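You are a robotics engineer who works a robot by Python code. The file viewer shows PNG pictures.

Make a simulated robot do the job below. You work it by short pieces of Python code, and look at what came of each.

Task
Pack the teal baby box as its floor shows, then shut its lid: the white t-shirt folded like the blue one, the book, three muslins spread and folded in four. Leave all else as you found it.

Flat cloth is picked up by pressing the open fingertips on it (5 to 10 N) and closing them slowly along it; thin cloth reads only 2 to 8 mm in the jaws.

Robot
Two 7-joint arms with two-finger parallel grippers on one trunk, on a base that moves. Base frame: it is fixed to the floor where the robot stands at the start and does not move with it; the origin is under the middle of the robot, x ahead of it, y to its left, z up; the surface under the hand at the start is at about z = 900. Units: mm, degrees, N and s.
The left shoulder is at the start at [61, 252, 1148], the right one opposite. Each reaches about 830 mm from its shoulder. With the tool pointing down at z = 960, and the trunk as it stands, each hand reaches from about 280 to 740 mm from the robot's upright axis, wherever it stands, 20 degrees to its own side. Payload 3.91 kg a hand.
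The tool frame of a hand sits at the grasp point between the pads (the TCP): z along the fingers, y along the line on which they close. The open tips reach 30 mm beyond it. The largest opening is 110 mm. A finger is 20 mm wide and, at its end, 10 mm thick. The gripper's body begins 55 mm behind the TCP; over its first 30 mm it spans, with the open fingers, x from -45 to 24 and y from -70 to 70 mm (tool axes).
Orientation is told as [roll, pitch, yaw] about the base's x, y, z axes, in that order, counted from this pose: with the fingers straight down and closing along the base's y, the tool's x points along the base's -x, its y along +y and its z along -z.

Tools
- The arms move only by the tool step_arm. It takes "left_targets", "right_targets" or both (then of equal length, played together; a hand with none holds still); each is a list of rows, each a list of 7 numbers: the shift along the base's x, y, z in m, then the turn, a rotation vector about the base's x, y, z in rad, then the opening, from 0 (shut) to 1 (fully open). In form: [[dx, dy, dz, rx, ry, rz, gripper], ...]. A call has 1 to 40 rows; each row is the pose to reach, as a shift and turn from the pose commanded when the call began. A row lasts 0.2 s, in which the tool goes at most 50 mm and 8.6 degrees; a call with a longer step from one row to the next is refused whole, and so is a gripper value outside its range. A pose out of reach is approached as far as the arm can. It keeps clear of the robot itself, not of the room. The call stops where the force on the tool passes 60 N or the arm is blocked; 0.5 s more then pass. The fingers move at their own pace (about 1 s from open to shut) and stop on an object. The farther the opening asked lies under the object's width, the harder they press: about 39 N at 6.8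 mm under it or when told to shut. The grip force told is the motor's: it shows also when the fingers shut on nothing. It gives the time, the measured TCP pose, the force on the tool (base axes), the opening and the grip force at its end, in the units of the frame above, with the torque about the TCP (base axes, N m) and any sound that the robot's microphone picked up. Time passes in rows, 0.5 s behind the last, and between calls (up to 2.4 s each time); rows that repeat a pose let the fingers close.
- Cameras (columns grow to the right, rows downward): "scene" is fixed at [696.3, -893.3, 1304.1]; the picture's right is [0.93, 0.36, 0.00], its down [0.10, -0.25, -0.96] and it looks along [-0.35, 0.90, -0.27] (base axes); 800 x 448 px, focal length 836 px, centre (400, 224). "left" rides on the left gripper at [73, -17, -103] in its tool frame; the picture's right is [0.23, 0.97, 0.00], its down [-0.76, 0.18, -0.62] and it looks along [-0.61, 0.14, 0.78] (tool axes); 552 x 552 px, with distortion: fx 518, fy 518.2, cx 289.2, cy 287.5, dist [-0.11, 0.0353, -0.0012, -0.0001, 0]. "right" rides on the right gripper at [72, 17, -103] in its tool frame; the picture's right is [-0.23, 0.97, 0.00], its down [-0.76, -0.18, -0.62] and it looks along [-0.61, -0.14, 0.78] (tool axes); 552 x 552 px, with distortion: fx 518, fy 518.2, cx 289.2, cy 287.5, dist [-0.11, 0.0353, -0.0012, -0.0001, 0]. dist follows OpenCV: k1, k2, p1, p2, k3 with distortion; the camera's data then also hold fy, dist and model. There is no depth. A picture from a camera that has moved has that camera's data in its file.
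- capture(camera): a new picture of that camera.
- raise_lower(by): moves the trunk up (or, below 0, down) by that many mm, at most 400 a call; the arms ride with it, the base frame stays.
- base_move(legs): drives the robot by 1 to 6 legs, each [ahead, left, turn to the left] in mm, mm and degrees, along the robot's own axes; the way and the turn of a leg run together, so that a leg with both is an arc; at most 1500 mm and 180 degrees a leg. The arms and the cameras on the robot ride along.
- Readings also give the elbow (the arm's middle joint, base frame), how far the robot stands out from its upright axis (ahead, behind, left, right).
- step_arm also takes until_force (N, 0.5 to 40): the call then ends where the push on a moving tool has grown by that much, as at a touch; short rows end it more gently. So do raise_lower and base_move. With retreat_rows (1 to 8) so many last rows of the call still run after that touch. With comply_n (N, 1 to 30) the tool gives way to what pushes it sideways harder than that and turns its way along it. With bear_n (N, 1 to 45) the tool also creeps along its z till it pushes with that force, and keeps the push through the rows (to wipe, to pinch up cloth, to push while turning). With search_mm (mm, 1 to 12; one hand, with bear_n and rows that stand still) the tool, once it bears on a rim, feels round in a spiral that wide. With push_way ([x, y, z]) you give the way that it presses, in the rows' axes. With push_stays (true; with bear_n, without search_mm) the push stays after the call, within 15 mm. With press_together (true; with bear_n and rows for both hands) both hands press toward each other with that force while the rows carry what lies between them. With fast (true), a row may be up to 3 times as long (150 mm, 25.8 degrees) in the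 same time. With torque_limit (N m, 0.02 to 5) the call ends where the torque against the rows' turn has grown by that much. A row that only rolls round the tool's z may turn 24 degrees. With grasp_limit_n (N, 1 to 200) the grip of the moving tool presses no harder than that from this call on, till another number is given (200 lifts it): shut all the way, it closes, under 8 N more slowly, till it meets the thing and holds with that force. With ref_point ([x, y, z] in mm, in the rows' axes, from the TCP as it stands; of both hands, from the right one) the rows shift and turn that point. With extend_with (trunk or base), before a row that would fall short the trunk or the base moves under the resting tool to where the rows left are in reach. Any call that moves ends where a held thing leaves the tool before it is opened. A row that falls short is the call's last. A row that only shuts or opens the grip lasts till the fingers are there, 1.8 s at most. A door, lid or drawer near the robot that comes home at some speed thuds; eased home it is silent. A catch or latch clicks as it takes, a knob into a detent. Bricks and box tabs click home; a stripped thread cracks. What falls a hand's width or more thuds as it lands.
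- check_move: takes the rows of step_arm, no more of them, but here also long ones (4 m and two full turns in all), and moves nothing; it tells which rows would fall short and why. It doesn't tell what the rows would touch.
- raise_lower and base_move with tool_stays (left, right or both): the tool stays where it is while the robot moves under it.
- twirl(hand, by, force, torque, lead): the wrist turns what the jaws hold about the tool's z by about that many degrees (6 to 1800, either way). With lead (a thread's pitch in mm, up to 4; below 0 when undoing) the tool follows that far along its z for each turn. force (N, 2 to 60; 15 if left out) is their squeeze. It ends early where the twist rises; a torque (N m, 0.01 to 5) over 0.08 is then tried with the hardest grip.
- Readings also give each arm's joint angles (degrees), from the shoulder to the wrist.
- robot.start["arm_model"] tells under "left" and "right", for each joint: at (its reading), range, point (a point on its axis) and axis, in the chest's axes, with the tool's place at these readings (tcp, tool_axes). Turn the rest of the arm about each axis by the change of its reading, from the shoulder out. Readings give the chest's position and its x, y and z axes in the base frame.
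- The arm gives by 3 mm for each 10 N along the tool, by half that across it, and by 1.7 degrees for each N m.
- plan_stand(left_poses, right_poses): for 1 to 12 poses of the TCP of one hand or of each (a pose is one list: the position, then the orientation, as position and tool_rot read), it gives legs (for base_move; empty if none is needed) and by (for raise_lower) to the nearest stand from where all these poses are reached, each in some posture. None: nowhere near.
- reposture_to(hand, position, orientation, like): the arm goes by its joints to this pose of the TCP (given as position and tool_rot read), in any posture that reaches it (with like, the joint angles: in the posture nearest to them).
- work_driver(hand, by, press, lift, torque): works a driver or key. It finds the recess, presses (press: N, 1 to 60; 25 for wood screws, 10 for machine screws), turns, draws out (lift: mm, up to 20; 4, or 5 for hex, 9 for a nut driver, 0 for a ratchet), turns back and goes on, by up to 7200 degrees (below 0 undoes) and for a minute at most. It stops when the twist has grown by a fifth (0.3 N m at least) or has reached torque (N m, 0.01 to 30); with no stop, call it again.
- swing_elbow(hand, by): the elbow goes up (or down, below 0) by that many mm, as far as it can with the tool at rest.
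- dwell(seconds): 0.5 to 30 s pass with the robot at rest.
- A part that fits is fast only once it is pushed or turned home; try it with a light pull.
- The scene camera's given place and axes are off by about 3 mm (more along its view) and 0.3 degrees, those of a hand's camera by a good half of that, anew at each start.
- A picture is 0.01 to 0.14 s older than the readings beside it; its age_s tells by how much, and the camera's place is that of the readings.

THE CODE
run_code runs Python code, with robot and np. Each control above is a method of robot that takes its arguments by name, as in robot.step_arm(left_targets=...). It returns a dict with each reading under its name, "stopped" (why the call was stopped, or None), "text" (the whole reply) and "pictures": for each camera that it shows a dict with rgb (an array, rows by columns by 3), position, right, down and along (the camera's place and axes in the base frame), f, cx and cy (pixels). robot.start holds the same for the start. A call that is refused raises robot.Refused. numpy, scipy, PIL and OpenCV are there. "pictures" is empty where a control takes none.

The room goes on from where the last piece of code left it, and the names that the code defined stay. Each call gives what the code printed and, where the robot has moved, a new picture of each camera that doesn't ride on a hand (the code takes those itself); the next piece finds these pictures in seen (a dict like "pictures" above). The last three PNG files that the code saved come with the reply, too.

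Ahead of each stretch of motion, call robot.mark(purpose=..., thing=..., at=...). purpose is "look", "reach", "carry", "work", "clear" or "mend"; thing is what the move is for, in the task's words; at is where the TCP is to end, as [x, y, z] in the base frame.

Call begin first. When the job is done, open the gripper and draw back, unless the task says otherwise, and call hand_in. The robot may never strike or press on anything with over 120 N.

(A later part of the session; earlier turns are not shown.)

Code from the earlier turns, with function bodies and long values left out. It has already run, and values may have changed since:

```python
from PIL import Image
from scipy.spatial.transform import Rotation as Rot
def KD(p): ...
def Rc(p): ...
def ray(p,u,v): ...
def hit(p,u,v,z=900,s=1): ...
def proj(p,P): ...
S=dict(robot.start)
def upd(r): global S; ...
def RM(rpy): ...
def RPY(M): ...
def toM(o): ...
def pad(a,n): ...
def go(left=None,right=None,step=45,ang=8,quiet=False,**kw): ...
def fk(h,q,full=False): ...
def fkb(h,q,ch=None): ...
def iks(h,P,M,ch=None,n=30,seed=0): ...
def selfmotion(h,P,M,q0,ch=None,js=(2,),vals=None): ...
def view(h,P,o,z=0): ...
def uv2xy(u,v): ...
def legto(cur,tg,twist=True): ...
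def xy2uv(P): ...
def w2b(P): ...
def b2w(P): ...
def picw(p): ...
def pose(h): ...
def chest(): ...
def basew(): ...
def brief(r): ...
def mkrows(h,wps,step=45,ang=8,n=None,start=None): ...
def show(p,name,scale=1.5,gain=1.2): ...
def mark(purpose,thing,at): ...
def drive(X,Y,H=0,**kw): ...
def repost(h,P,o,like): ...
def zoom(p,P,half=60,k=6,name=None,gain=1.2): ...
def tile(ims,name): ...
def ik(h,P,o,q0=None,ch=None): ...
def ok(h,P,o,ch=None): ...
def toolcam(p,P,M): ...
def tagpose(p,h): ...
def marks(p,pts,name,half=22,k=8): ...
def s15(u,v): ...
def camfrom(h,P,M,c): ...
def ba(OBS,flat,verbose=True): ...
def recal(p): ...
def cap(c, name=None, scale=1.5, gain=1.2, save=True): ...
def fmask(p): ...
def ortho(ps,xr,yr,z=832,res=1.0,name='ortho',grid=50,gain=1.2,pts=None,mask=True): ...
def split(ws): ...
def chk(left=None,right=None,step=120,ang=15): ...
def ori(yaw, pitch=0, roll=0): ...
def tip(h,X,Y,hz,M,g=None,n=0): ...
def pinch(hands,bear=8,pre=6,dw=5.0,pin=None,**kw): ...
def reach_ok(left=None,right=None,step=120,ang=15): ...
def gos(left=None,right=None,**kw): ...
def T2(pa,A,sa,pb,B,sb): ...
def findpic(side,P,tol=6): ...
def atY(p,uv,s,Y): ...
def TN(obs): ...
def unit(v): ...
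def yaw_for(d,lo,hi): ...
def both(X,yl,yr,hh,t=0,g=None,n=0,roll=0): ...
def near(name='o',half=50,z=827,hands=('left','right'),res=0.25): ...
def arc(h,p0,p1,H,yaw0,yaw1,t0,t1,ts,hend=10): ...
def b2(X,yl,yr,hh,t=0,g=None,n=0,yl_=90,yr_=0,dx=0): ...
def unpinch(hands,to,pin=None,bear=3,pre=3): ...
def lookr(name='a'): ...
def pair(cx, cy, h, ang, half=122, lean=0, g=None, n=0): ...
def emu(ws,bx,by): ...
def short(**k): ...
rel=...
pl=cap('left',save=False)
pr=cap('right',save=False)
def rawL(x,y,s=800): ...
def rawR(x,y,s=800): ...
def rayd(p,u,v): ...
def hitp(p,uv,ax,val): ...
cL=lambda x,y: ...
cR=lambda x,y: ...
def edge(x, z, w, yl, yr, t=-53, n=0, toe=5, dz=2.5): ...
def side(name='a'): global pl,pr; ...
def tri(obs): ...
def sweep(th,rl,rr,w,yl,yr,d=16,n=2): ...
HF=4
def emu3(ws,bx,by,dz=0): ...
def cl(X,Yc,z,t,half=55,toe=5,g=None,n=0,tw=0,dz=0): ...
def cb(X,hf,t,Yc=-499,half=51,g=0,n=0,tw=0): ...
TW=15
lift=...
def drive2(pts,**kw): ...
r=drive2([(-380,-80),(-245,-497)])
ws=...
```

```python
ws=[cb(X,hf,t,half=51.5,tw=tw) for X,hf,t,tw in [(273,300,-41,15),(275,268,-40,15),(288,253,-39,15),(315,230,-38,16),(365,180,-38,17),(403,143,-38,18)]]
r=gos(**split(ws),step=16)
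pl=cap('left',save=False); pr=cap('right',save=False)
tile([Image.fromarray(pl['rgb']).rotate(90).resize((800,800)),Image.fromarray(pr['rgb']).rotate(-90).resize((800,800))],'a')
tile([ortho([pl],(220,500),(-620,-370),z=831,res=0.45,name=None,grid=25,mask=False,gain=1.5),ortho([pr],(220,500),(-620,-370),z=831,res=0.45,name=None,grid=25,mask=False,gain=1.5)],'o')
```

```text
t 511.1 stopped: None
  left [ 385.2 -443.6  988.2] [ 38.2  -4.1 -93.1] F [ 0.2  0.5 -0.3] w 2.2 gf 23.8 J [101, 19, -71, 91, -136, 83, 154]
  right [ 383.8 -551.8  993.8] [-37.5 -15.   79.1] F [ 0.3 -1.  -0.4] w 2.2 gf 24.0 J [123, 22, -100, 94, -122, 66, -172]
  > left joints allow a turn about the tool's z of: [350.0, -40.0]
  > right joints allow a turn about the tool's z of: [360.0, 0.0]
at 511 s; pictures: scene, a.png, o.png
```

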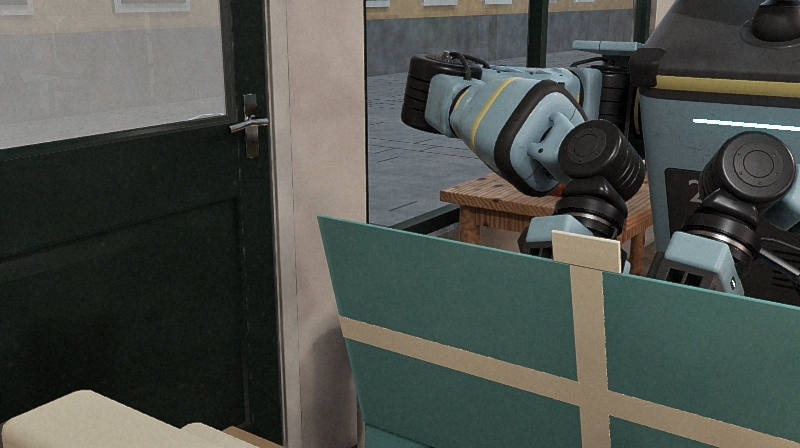

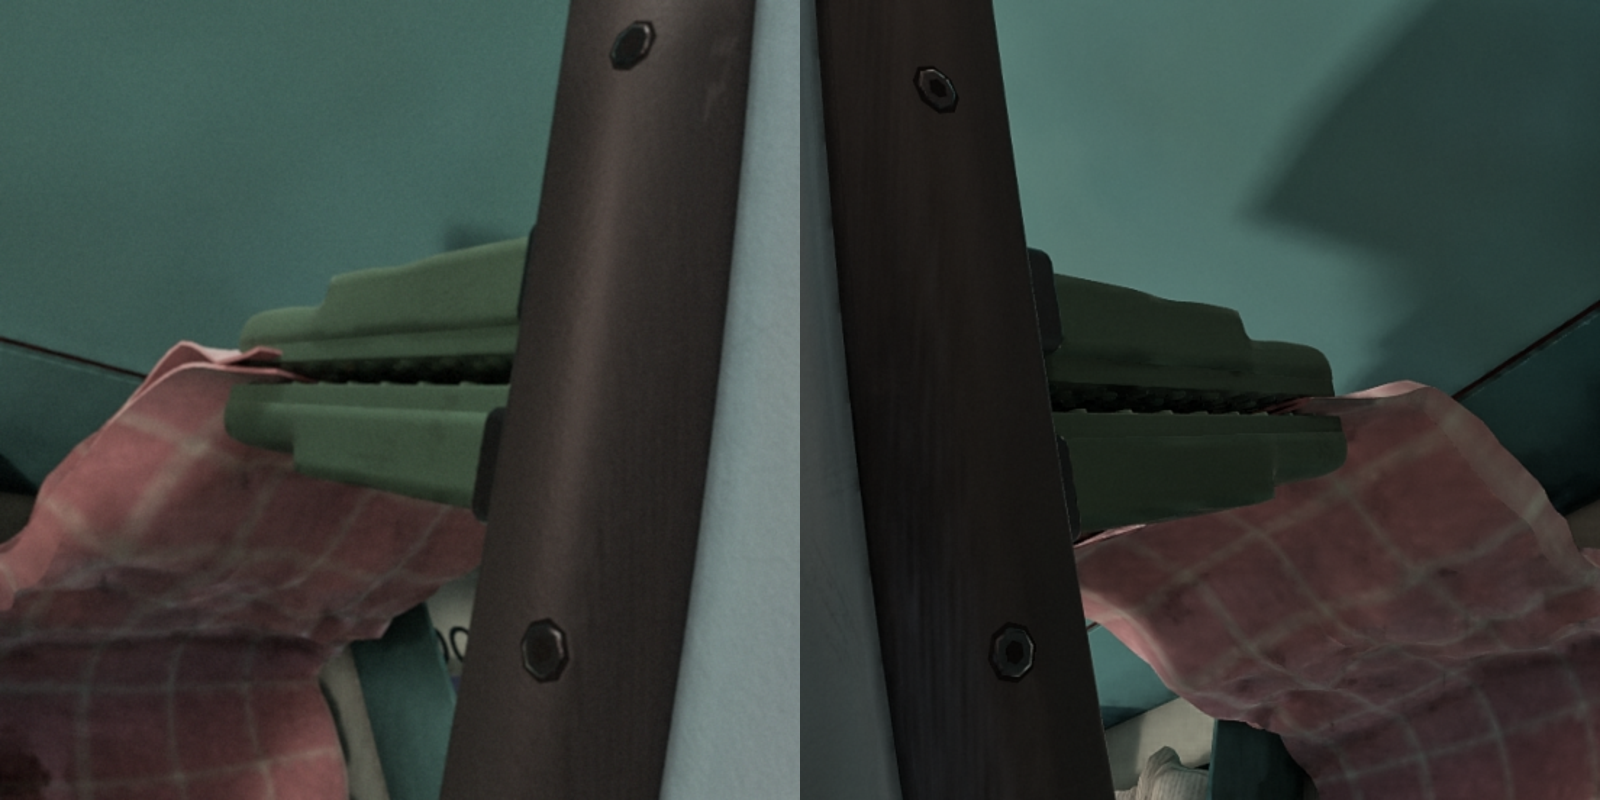

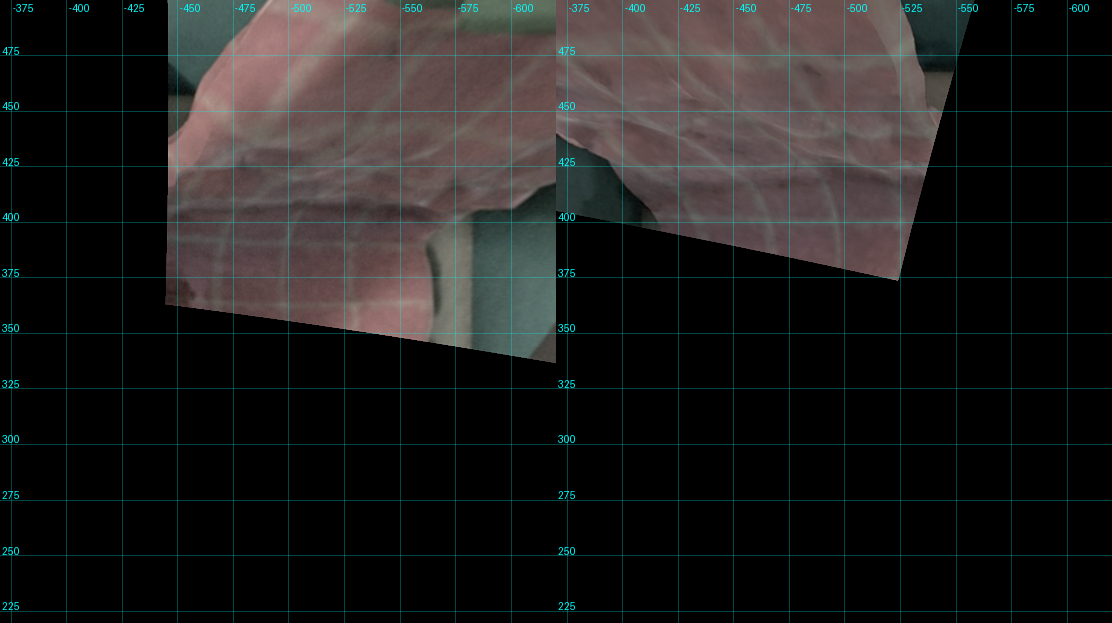

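```python
mark('work','pink muslin',[290,-499,875])
ws=[cb(X,hf,t,half=51.5,tw=tw) for X,hf,t,tw in [(390,134,-35,18),(366,110,-28,18),(343,84,-20,17)]]
r=gos(**split(ws),step=14)
def boxview(z=831):
    global pl,pr
    pl=cap('left',save=False); pr=cap('right',save=False)
    f=lambda p,ro: Image.fromarray(np.clip(255*(p['rgb']/255.)**(1/1.5),0,255).astype(np.uint8)).rotate(ro).resize((800,800),Image.BICUBIC)
    tile([f(pl,90),f(pr,-90)],'a')
    tile([ortho([pl],(220,480),(-620,-370),z=z-4,res=0.45,name=None,grid=25,mask=False,gain=1.6),ortho([pr],(220,480),(-620,-370),z=z+2,res=0.45,name=None,grid=25,mask=False,gain=1.6)],'o')
boxview()
```

```text
t 514.8 stopped: None
  left [ 332.3 -445.3  935.4] [ 20.1  -4.7 -91.8] F [ 0.5 -2.  -0.1] w 2.2 gf 23.4 J [97, 18, -70, 91, -123, 90, 154]
  right [ 330.7 -553.   941.3] [-20.2 -10.8  74.8] F [0.4 1.3 0.4] w 2.2 gf 23.6 J [137, 16, -123, 94, -93, 51, -172]
  > left joints allow a turn about the tool's z of: [330.0, -40.0]
  > right joints allow a turn about the tool's z of: [350.0, 0.0]
at 515 s; pictures: scene, a.png, o.png
```

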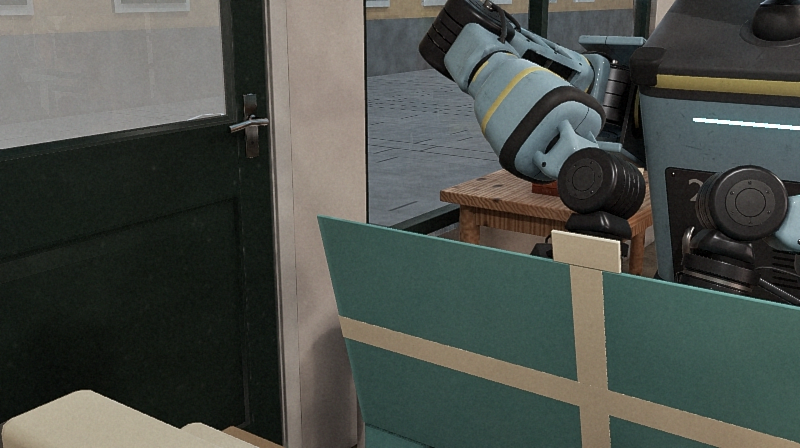

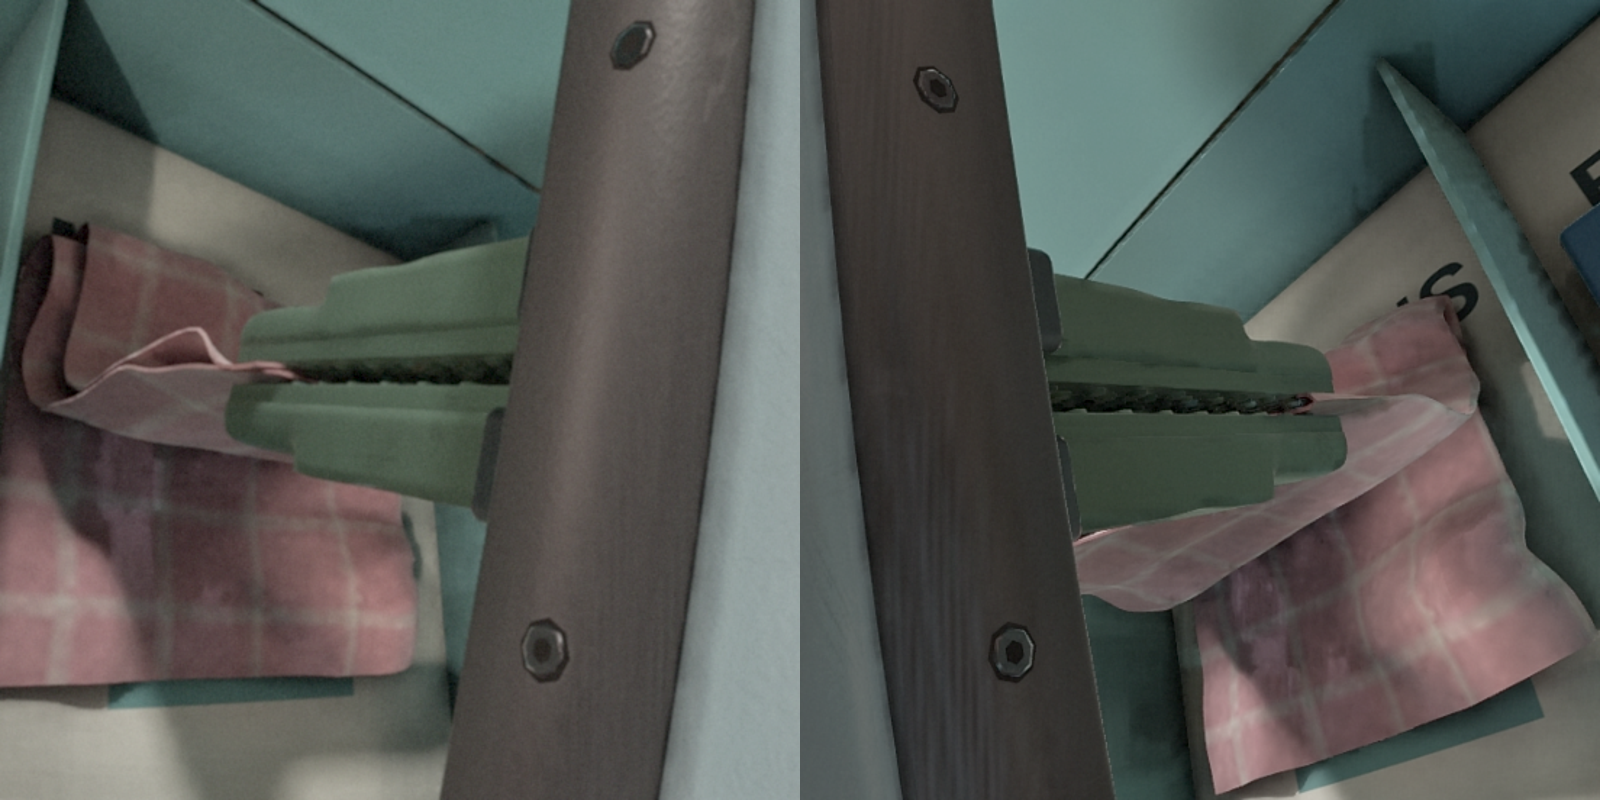

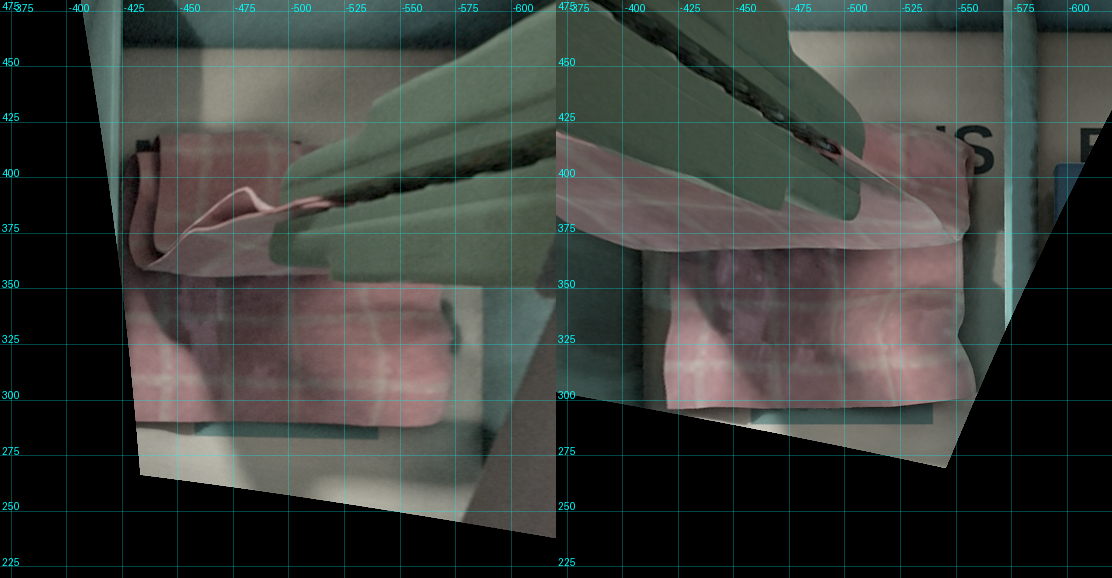

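```python
def cb(X,hf,t,Yc=-499,half=51,g=0,n=0,tw=0,dx=0):
    a,b=cl(X,Yc,hf+HF,t,half=half,toe=5,g=g,n=n,tw=tw); return a,(b[0]+np.array([dx,0,0]),)+b[1:]
ws=[cb(X,hf,t,Yc=-498,half=51,tw=16,dx=3) for X,hf,t in [(320,58,-18),(304,36,-18),(296,22,-18)]]
r=gos(**split(ws),step=12,quiet=True)
mark('clear','pink muslin',[280,-499,980])
rel=[cb(295,22,-18,-498,g=0.14,n=3,tw=16,dx=3),cb(289,32,-17,-498,g=0.14,n=2,tw=16,dx=3),cb(286,60,-16,-498,g=0.16,n=2,tw=15,dx=3),cb(300,130,-14,-498,half=62,g=0.25,tw=25,dx=3)]
r=gos(**split(rel),step=25)
boxview(838)
```

```text
8 right hand would fall short: row 1, 2, 3, 4 (row 1: joint 7 at its end (1 is at the shoulder); short by 10.0 mm and 2.0 degrees; another posture of the arm reaches the last pose; with extend_with the robot looks for a place from which the rows are in reach)
Traceback (most recent call last):
  File "code174", line 4, in <module>
    r=gos(**split(ws),step=12,quiet=True)
  File "code47", line 12, in gos
    if not reach_ok(left,right,kw.get('step',45),kw.get('ang',8)): raise RuntimeError('out of reach, not moved')
                                                                   ^^^^^^^^^^^^^^^^^^^^^^^^^^^^^^^^^^^^^^^^^^^^^
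RuntimeError: out of reach, not moved
at 515 s; pictures: scene
```

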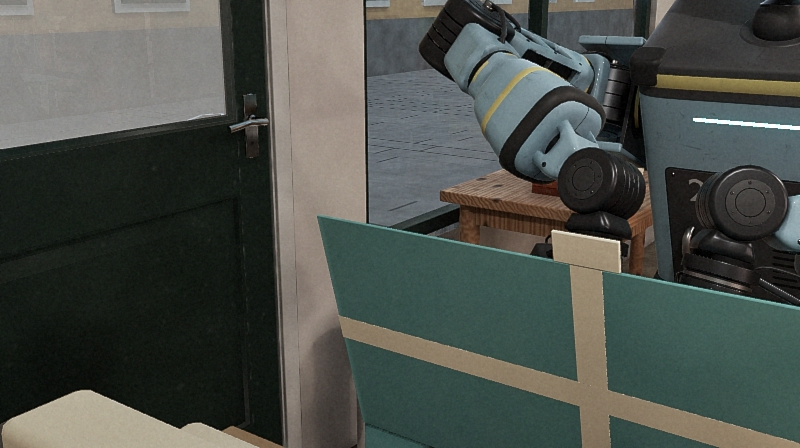

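```python
def cb(X,hf,t,Yc=-499,half=51,g=0,n=0,tw=0,dx=0,toe=5,twl=0):
    Ry=Rot.from_euler('y',-toe,degrees=True).as_matrix()
    return (tip('left',X,Yc+half,hf+HF,ori(270-twl,t)@Ry,g,n),tip('right',X+dx,Yc-half,hf+HF,ori(90-tw,t)@Ry,g,n))
k=dict(Yc=-498,tw=20,dx=3,toe=6,twl=6)
ws=[cb(X,hf,t,**k) for X,hf,t in [(320,58,-19),(304,36,-19),(296,22,-18)]]
rel=[cb(295,22,-18,g=0.14,n=3,**k),cb(289,32,-17,g=0.14,n=2,**k),cb(286,60,-17,g=0.16,n=2,**k),cb(300,135,-15,-498,half=66,g=0.25,tw=30,dx=3,toe=6,twl=15)]
print(short(**split(ws+rel)))
r=gos(**split(ws),step=12)
mark('clear','pink muslin',[280,-499,980])
r=gos(**split(rel),step=25)
boxview(838)
```

```text
OK
t 517.1 stopped: None
  left [ 286.6 -443.4  871.7] [ 17.9  -3.8 -97.5] F [ 0.4 -1.5 -0.2] w 2.2 gf 23.7 J [91, 22, -73, 99, -126, 87, 153]
  right [ 289.6 -551.3  876.5] [-16.4 -11.4  73.4] F [0.3 0.5 0.3] w 2.2 gf 24.0 J [134, 15, -128, 100, -99, 46, -161]
  > left joints allow a turn about the tool's z of: [340.0, -50.0]
  > right joints allow a turn about the tool's z of: [360.0, -10.0]
t 520.4 stopped: None
  left [ 293.3 -429.3  986.2] [  14.4   -1.9 -105.9] F [ 0.3  0.5 -0.4] w 27.4 gf 0.0 J [102, 21, -66, 97, -112, 99, 142]
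  right [ 294.3 -567.2  991.5] [-13.4 -13.2  62.2] F [ 0.3 -0.7  0. ] w 28.1 gf 0.0 J [144, 21, -121, 102, -83, 56, -163]
  > left joints allow a turn about the tool's z of: [320.0, -40.0]
  > right joints allow a turn about the tool's z of: [350.0, 0.0]
at 520 s; pictures: scene, a.png, o.png
```

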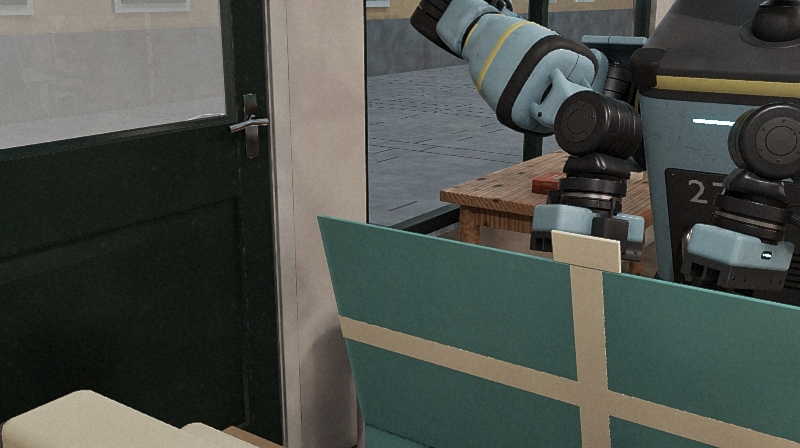

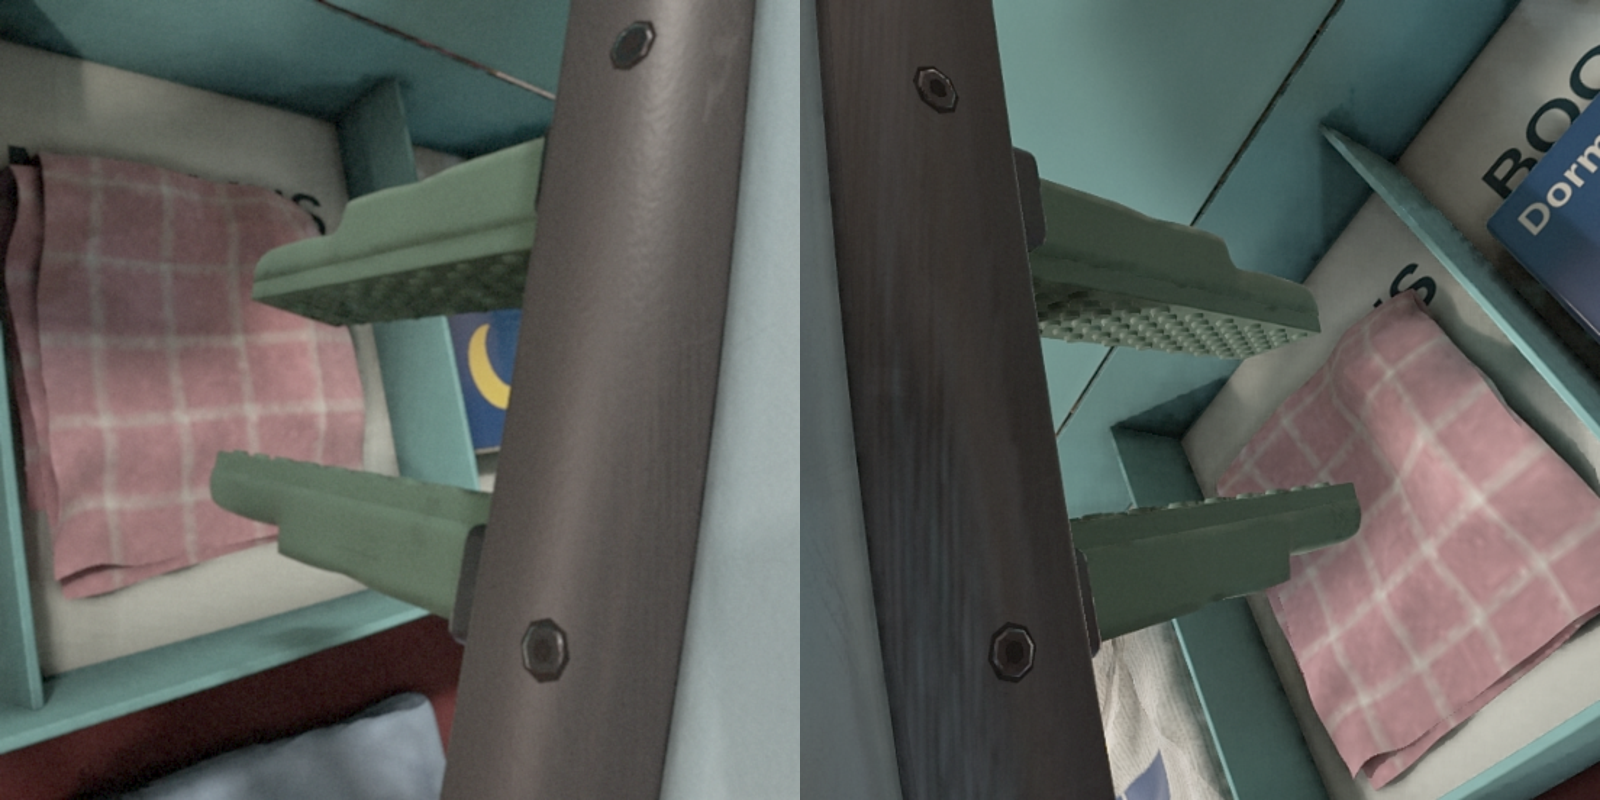

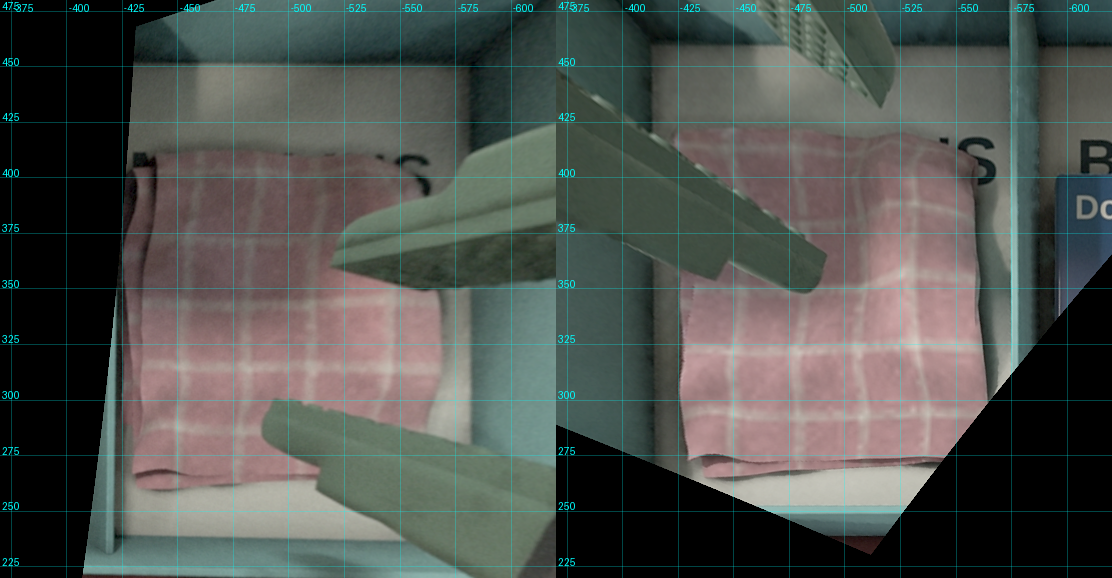

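```python
mark('reach','green muslin',[330,-110,1030])
drive(-245,-70)
r=upd(robot.raise_lower(by=-40)); print(S['chest position'] if 'chest position' in S else [k for k in S])
brief(r)
```

```text
base [-239.7  -74.9    0. ] [590.0, 290.0, 420.0, 420.0] None
[1174.3, 279.7, 1112.7]
t 525.9 stopped: None
  left [296.8  -8.9 947. ] [  14.3   -2.  -106. ] F [ 0.5  0.2 -0.1] w 27.4 gf 0.0 J [100, 20, -60, 99, -116, 104, 141]
  right [ 297.2 -147.6  951.4] [-13.4 -13.1  62.2] F [ 0.3 -0.8 -0.1] w 28.1 gf 0.0 J [126, 27, -93, 103, -100, 79, -163]
at 526 s; pictures: scene
```

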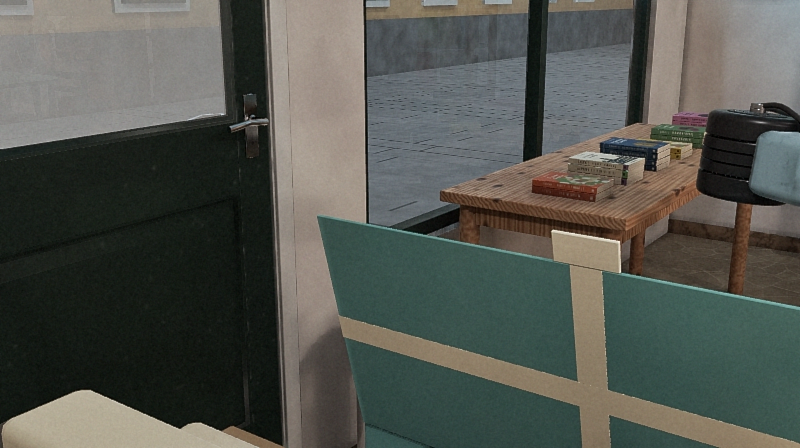

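```python
L=[tip('left',300,15,120,ori(170,-12),0.36),tip('left',330,20,140,ori(85,-12),0.36),tip('left',375,0,150,ori(0,-12),0.36)]
R=[tip('right',305,-150,125,ori(35,-10),0.36),tip('right',320,-160,150,ori(5,-8),0.36)]
r=gos(L,R,ang=8.4)
pl=cap('left',save=False); pr=cap('right',save=False)
tile([Image.fromarray(pl['rgb']).rotate(180).resize((828,828),Image.BICUBIC),Image.fromarray(pr['rgb']).rotate(180).resize((828,828),Image.BICUBIC)],'a')
tile([ortho([pl],(330,620),(-240,120),z=830,res=0.5,name=None,grid=25),ortho([pr],(330,620),(-240,120),z=834,res=0.5,name=None,grid=25)],'o')
```

```text
33 left hand would fall short: row 24, 25, 26, 27, 28, 29, 30, 31, 32, 33 (row 24: joint 3, 7 at its end (1 is at the shoulder); short by 1.0 mm and 125.0 degrees; another posture of the arm reaches the last pose; with extend_with the robot looks for a place from which the rows are in reach)
Traceback (most recent call last):
  File "code177", line 3, in <module>
    r=gos(L,R,ang=8.4)
  File "code47", line 12, in gos
    if not reach_ok(left,right,kw.get('step',45),kw.get('ang',8)): raise RuntimeError('out of reach, not moved')
                                                                   ^^^^^^^^^^^^^^^^^^^^^^^^^^^^^^^^^^^^^^^^^^^^^
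RuntimeError: out of reach, not moved
at 526 s; pictures: scene
```

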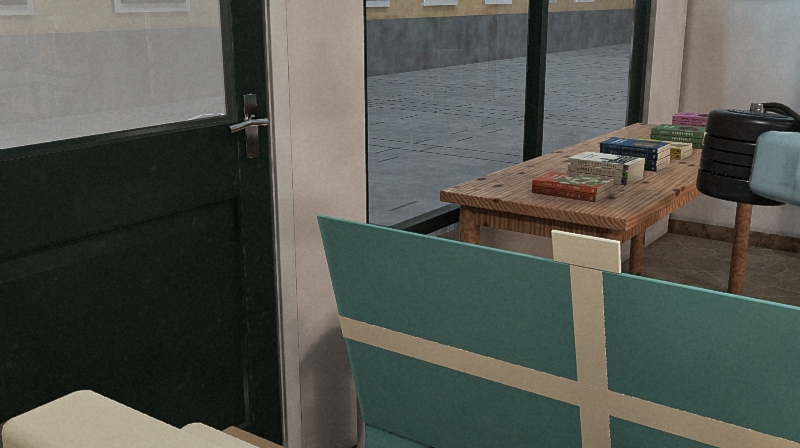

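```python
r=gos([tip('left',300,15,120,ori(170,-12),0.36),tip('left',325,20,135,ori(110,-12),0.36)],[tip('right',305,-150,125,ori(35,-10),0.36),tip('right',320,-160,150,ori(5,-8),0.36)],ang=8.4,quiet=True)
r=gos([tip('left',375,0,150,ori(0,-12),0.36)],None,ang=8.4)
pl=cap('left',save=False); pr=cap('right',save=False)
tile([Image.fromarray(pl['rgb']).rotate(180).resize((828,828),Image.BICUBIC),Image.fromarray(pr['rgb']).rotate(180).resize((828,828),Image.BICUBIC)],'a')
tile([ortho([pl],(330,620),(-240,120),z=830,res=0.5,name=None,grid=25),ortho([pr],(330,620),(-240,120),z=834,res=0.5,name=None,grid=25)],'o')
```

```text
t 533.2 stopped: None
  left [ 3.682e+02 -3.000e-01  9.971e+02] [  0.1 -12.    0.1] F [ 0.3 -0.2  0.3] w 39.6 gf 0.1 J [124, 17, -82, 77, -98, 93, -120]
  right [ 315.9 -159.4 1003.6] [-0.7 -7.9  4.7] F [ 0.3 -0.9  0.1] w 39.2 gf 0.1 J [130, 23, -89, 89, -87, 92, -118]
  > left joints allow a turn about the tool's z of: [50.0, -300.0]
at 533 s; pictures: scene, a.png, o.png
```

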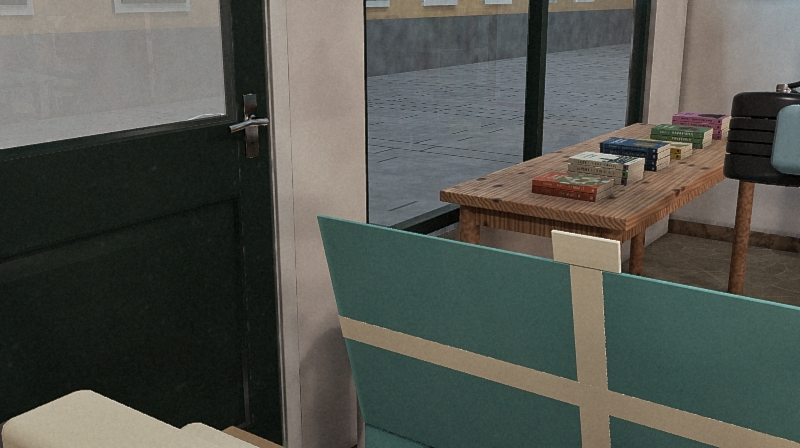

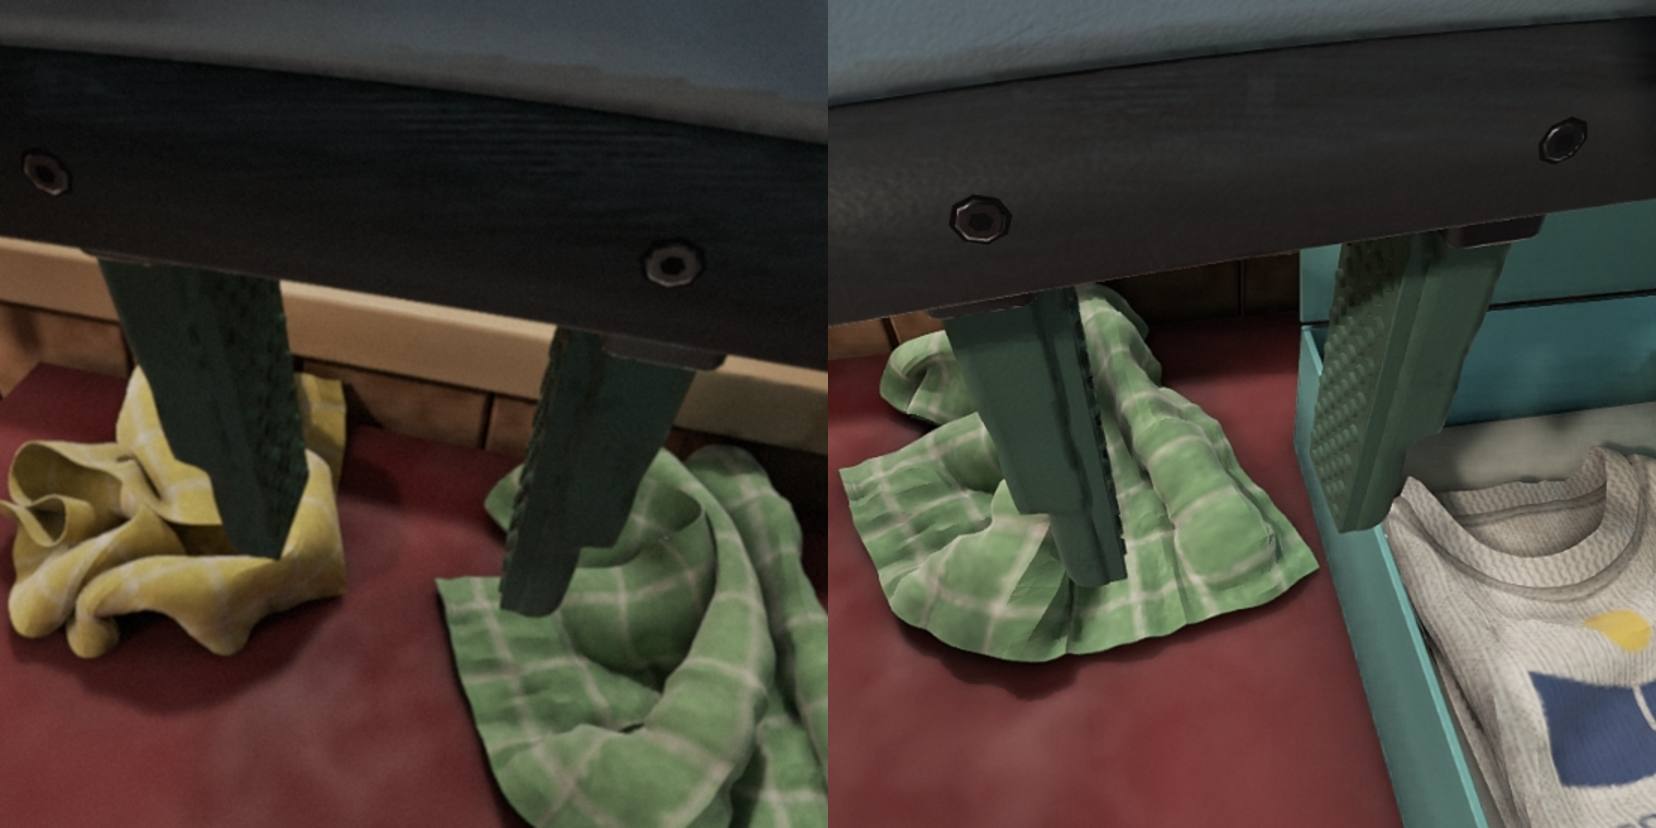

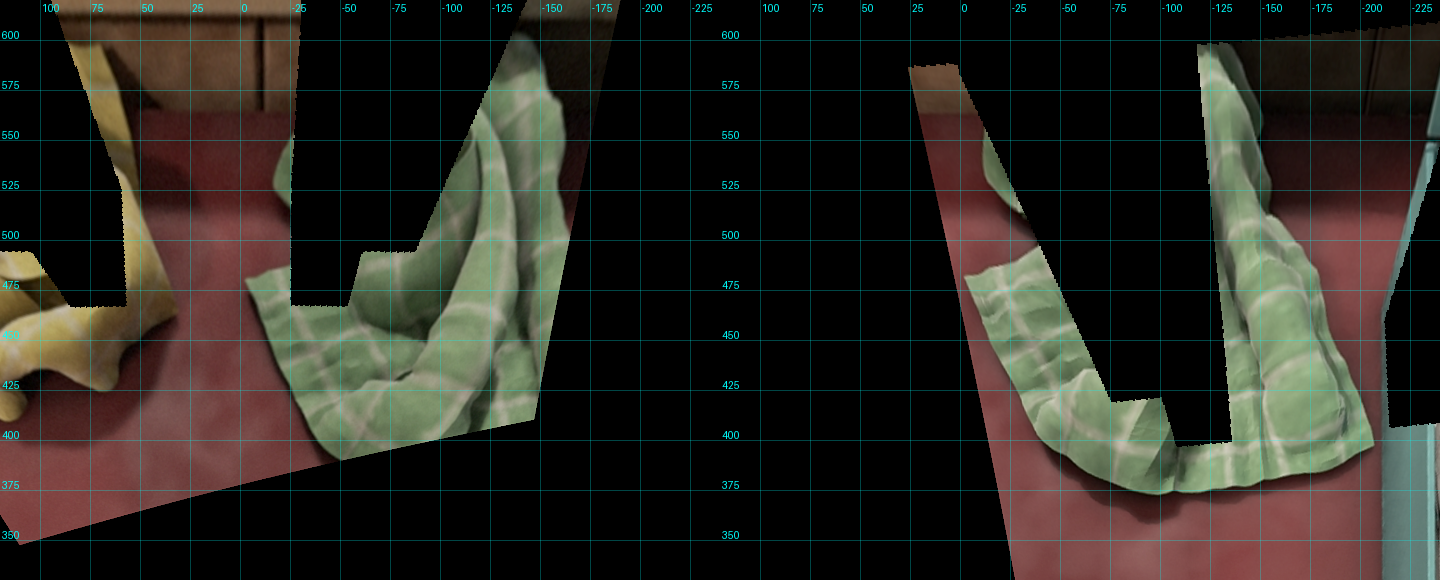

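```python
def oy(yaw,lean): return ori(yaw)@Rot.from_euler('y',lean,degrees=True).as_matrix()  # lean>0: wrist away from the camera's side
mark('reach','green muslin',[445,-105,880])
for ln in (-8,-14,-20):
    print(ln,short(left=[tip('left',476,-32,40,oy(20,ln),0.35),tip('left',476,-32,0,oy(20,ln),0.35)],right=[tip('right',412,-180,45,oy(-67,-8),0.35),tip('right',412,-180,0,oy(-67,-8),0.35)]))
print(oy(20,-10)[:,2].round(2),oy(-67,-8)[:,2].round(2))
```

```text
-8 left: row 2, 3, 4, 5, 6 (row 2: the arm is stretched; short by 18.0 mm and 2.0 degrees
-14 left: row 3 (row 3: the arm would meet the robot's body; short by 13.0 mm and 0.0 degrees | right: row 5 (row 5: the arm would meet the other arm; short by 4.0 mm and 2.0 degrees
-20 right: row 5, 6 (row 5: the arm would meet the other arm; short by 25.0 mm and 12.0 degrees
[ 0.16  0.06 -0.98] [ 0.05 -0.13 -0.99]
at 533 s; pictures: scene
```

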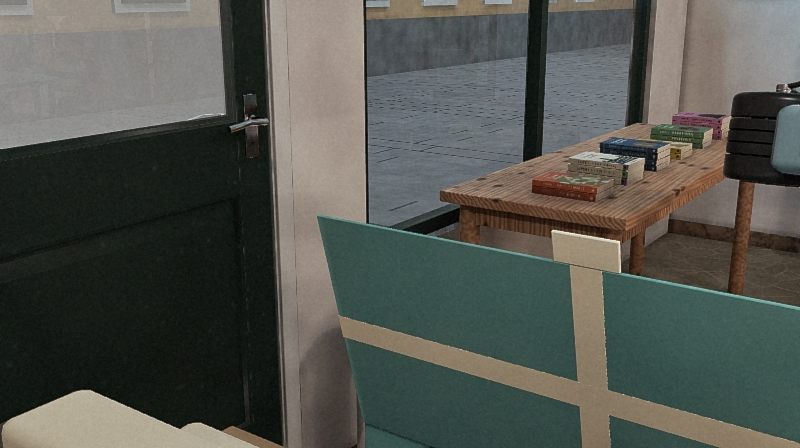

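```python
for ln in (-14,-17,-20):
    print(ln,short(left=[tip('left',476,-32,40,oy(20,ln),0.35),tip('left',476,-32,0,oy(20,ln),0.35)],right=[tip('right',300,-185,145,oy(-20,0),0.35),tip('right',300,-185,140,oy(-20,0),0.35)]))
r=gos([tip('left',440,20,120,oy(15,-16),0.35)],[tip('right',400,-176,105,oy(-60,-8),0.35),tip('right',412,-180,42,oy(-67,-8),0.35)])
o=near('o',half=55,z=832,res=0.2,hands=('right',)); show(o['right'],'a',1.6,1.4)
```

```text
-14 left: row 3 (row 3: the arm would meet the robot's body; short by 13.0 mm and 0.0 degrees
-17 OK
-20 OK
t 536.1 stopped: None
  left [431.3  18.9 966.2] [ -0.1 -16.   14.9] F [0.1 0.2 0.1] w 39.6 gf 0.1 J [122, 11, -85, 61, -104, 88, -116]
  right [ 410.4 -177.3  895.4] [  0.1  -7.9 -66.8] F [ 0.4 -0.8  0.4] w 39.2 gf 0.0 J [120, 9, -96, 54, -92, 88, -68]
  > left joints allow a turn about the tool's z of: [50.0, -310.0]
  > right joints allow a turn about the tool's z of: [240.0, -100.0]
at 536 s; pictures: scene, o.png, a.png
```

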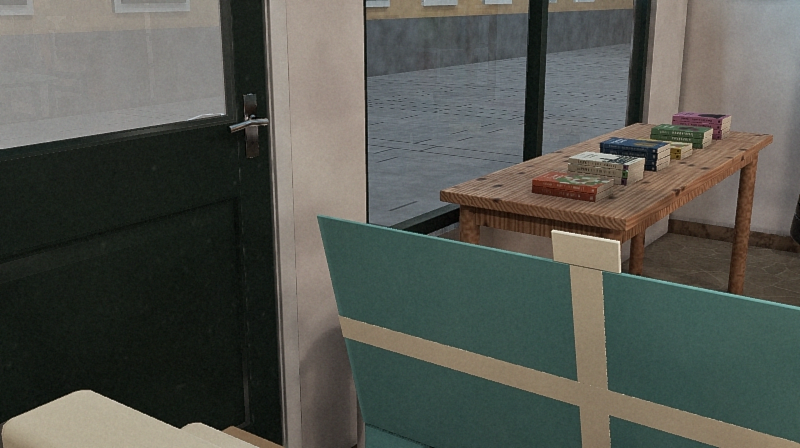

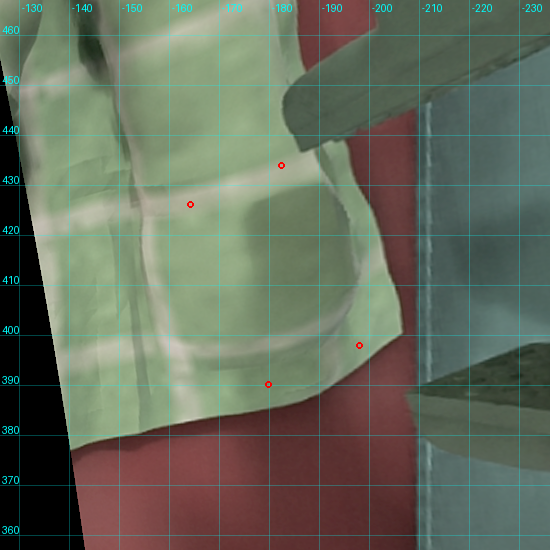

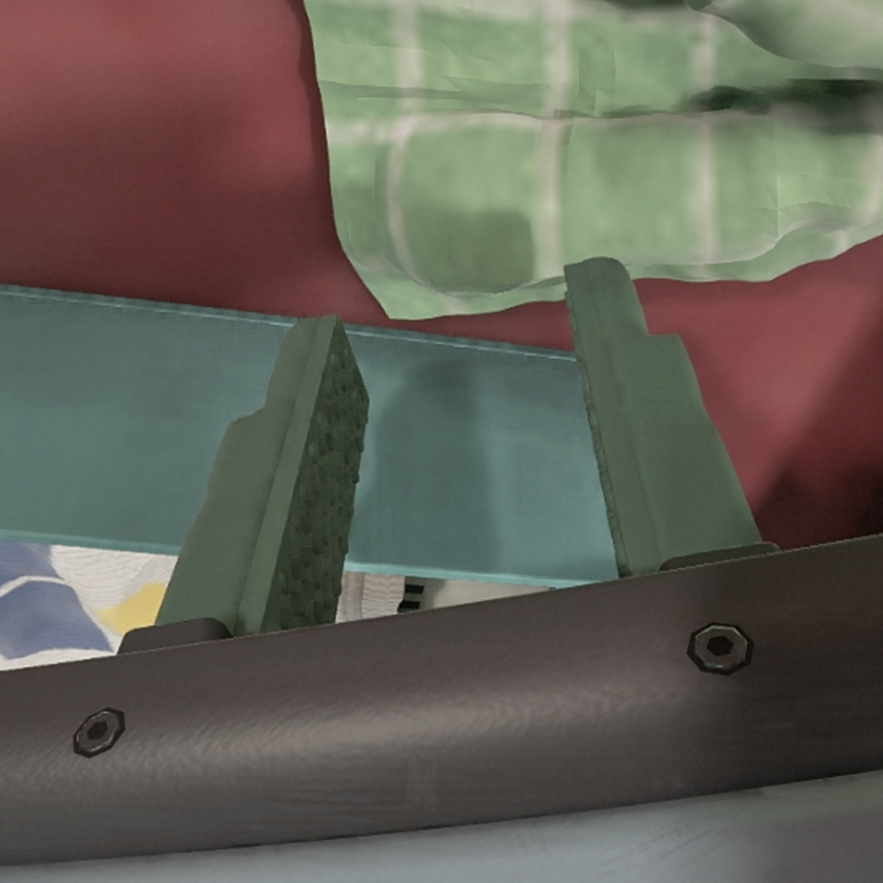

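```python
r=go(None,[tip('right',414,-179,9,oy(-69,-7),0.35)],quiet=True,step=20)
mark('work','green muslin',[414,-179,855])
r=pinch(['right'],bear=6,pre=7,dw=4,grasp_limit_n=28)
assert S['right_width']>1.2
mark('reach','green muslin',[470,-32,880])
r=gos([tip('left',445,15,115,oy(16,-17),0.35,4),tip('left',476,-32,40,oy(20,-17),0.35,3)],[tip('right',400,-172,22,oy(-70,-6),0),tip('right',325,-160,30,oy(-75,0),0)],step=25)
o=near('o',half=55,z=826,res=0.2,hands=('left',)); show(o['left'],'a',1.6,1.4)
```

```text
t 540.9 stopped: None
  left [431.3  18.8 966.7] [ -0.1 -16.   14.9] F [0.3 0.4 0. ] w 39.6 gf 0.0 J [122, 11, -85, 61, -104, 88, -116]
  right [ 413.  -175.5  854.6] [  0.   -7.2 -69. ] F [ 0.2 -1.5  6.5] w 1.9 gf 24.0 J [117, 7, -97, 50, -93, 85, -67]
  > left_mean force: [0.09, -0.35, 0.12]
  > right_mean force: [-1.14, 0.16, 4.92]
  > right joints allow a turn about the tool's z of: [240.0, -100.0]
t 543.1 stopped: None
  left [468.1 -34.4 886. ] [  0.1 -17.1  20.5] F [0.4 0.3 0.1] w 39.6 gf 0.0 J [116, -7, -88, 29, -108, 78, -120]
  right [ 324.5 -160.3  881.6] [ -0.   -0.1 -75. ] F [ 0.2 -1.   0.4] w 1.9 gf 23.4 J [118, 20, -93, 81, -90, 86, -43]
  > left joints allow a turn about the tool's z of: [50.0, -290.0]
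  > right joints allow a turn about the tool's z of: [210.0, -120.0]
at 543 s; pictures: scene, o.png, a.png
```

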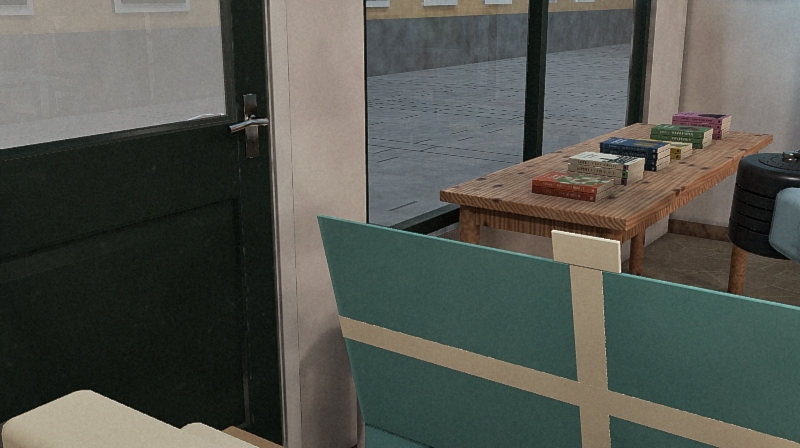

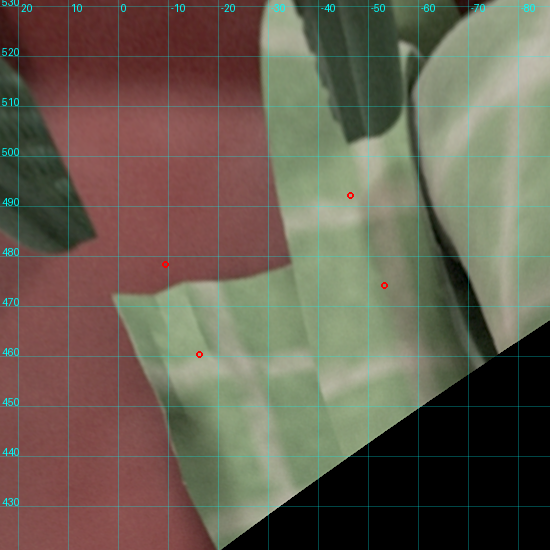

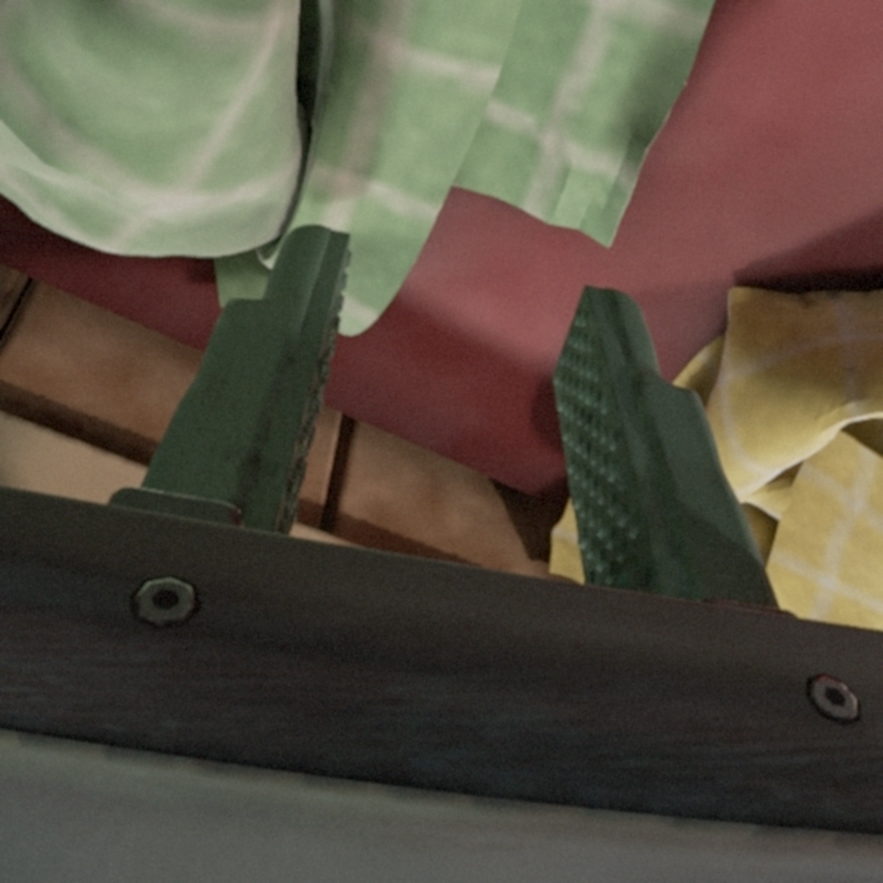

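```python
c=np.array([472,1.]); e1=np.array([-0.93,-0.365]); e2=np.array([0.365,-0.93])
a=c+12*e1+12*e2; b=c+12*e1+21*e2
r=gos([tip('left',a[0],a[1],30,oy(21,-16),0.2,3),tip('left',a[0],a[1],9,oy(21,-16),0.2,2),tip('left',b[0],b[1],8,oy(21,-16),0.31,3)],None,quiet=True)
mark('work','green muslin',[b[0],b[1],850])
r=pinch(['left'],bear=6,pre=6,dw=4,grasp_limit_n=28)
o=near('o',half=55,z=824,res=0.2,hands=('left',)); show(o['left'],'a',1.6,1.4)
```

```text
t 548.7 stopped: None
  left [463.5 -25.3 848.9] [ -0.1 -16.   20.7] F [0.1 0.4 5.8] w 1.9 gf 23.6 J [112, -5, -89, 31, -108, 76, -119]
  right [ 324.2 -160.7  881.6] [  0.   -0.1 -75.1] F [ 0.2 -1.1  0.4] w 1.9 gf 23.9 J [118, 20, -93, 81, -90, 86, -43]
  > left_mean force: [0.76, -0.13, 4.98]
  > right_mean force: [-1.04, 0.06, 0.43]
  > left joints allow a turn about the tool's z of: [50.0, -290.0]
at 549 s; pictures: scene, o.png, a.png
```

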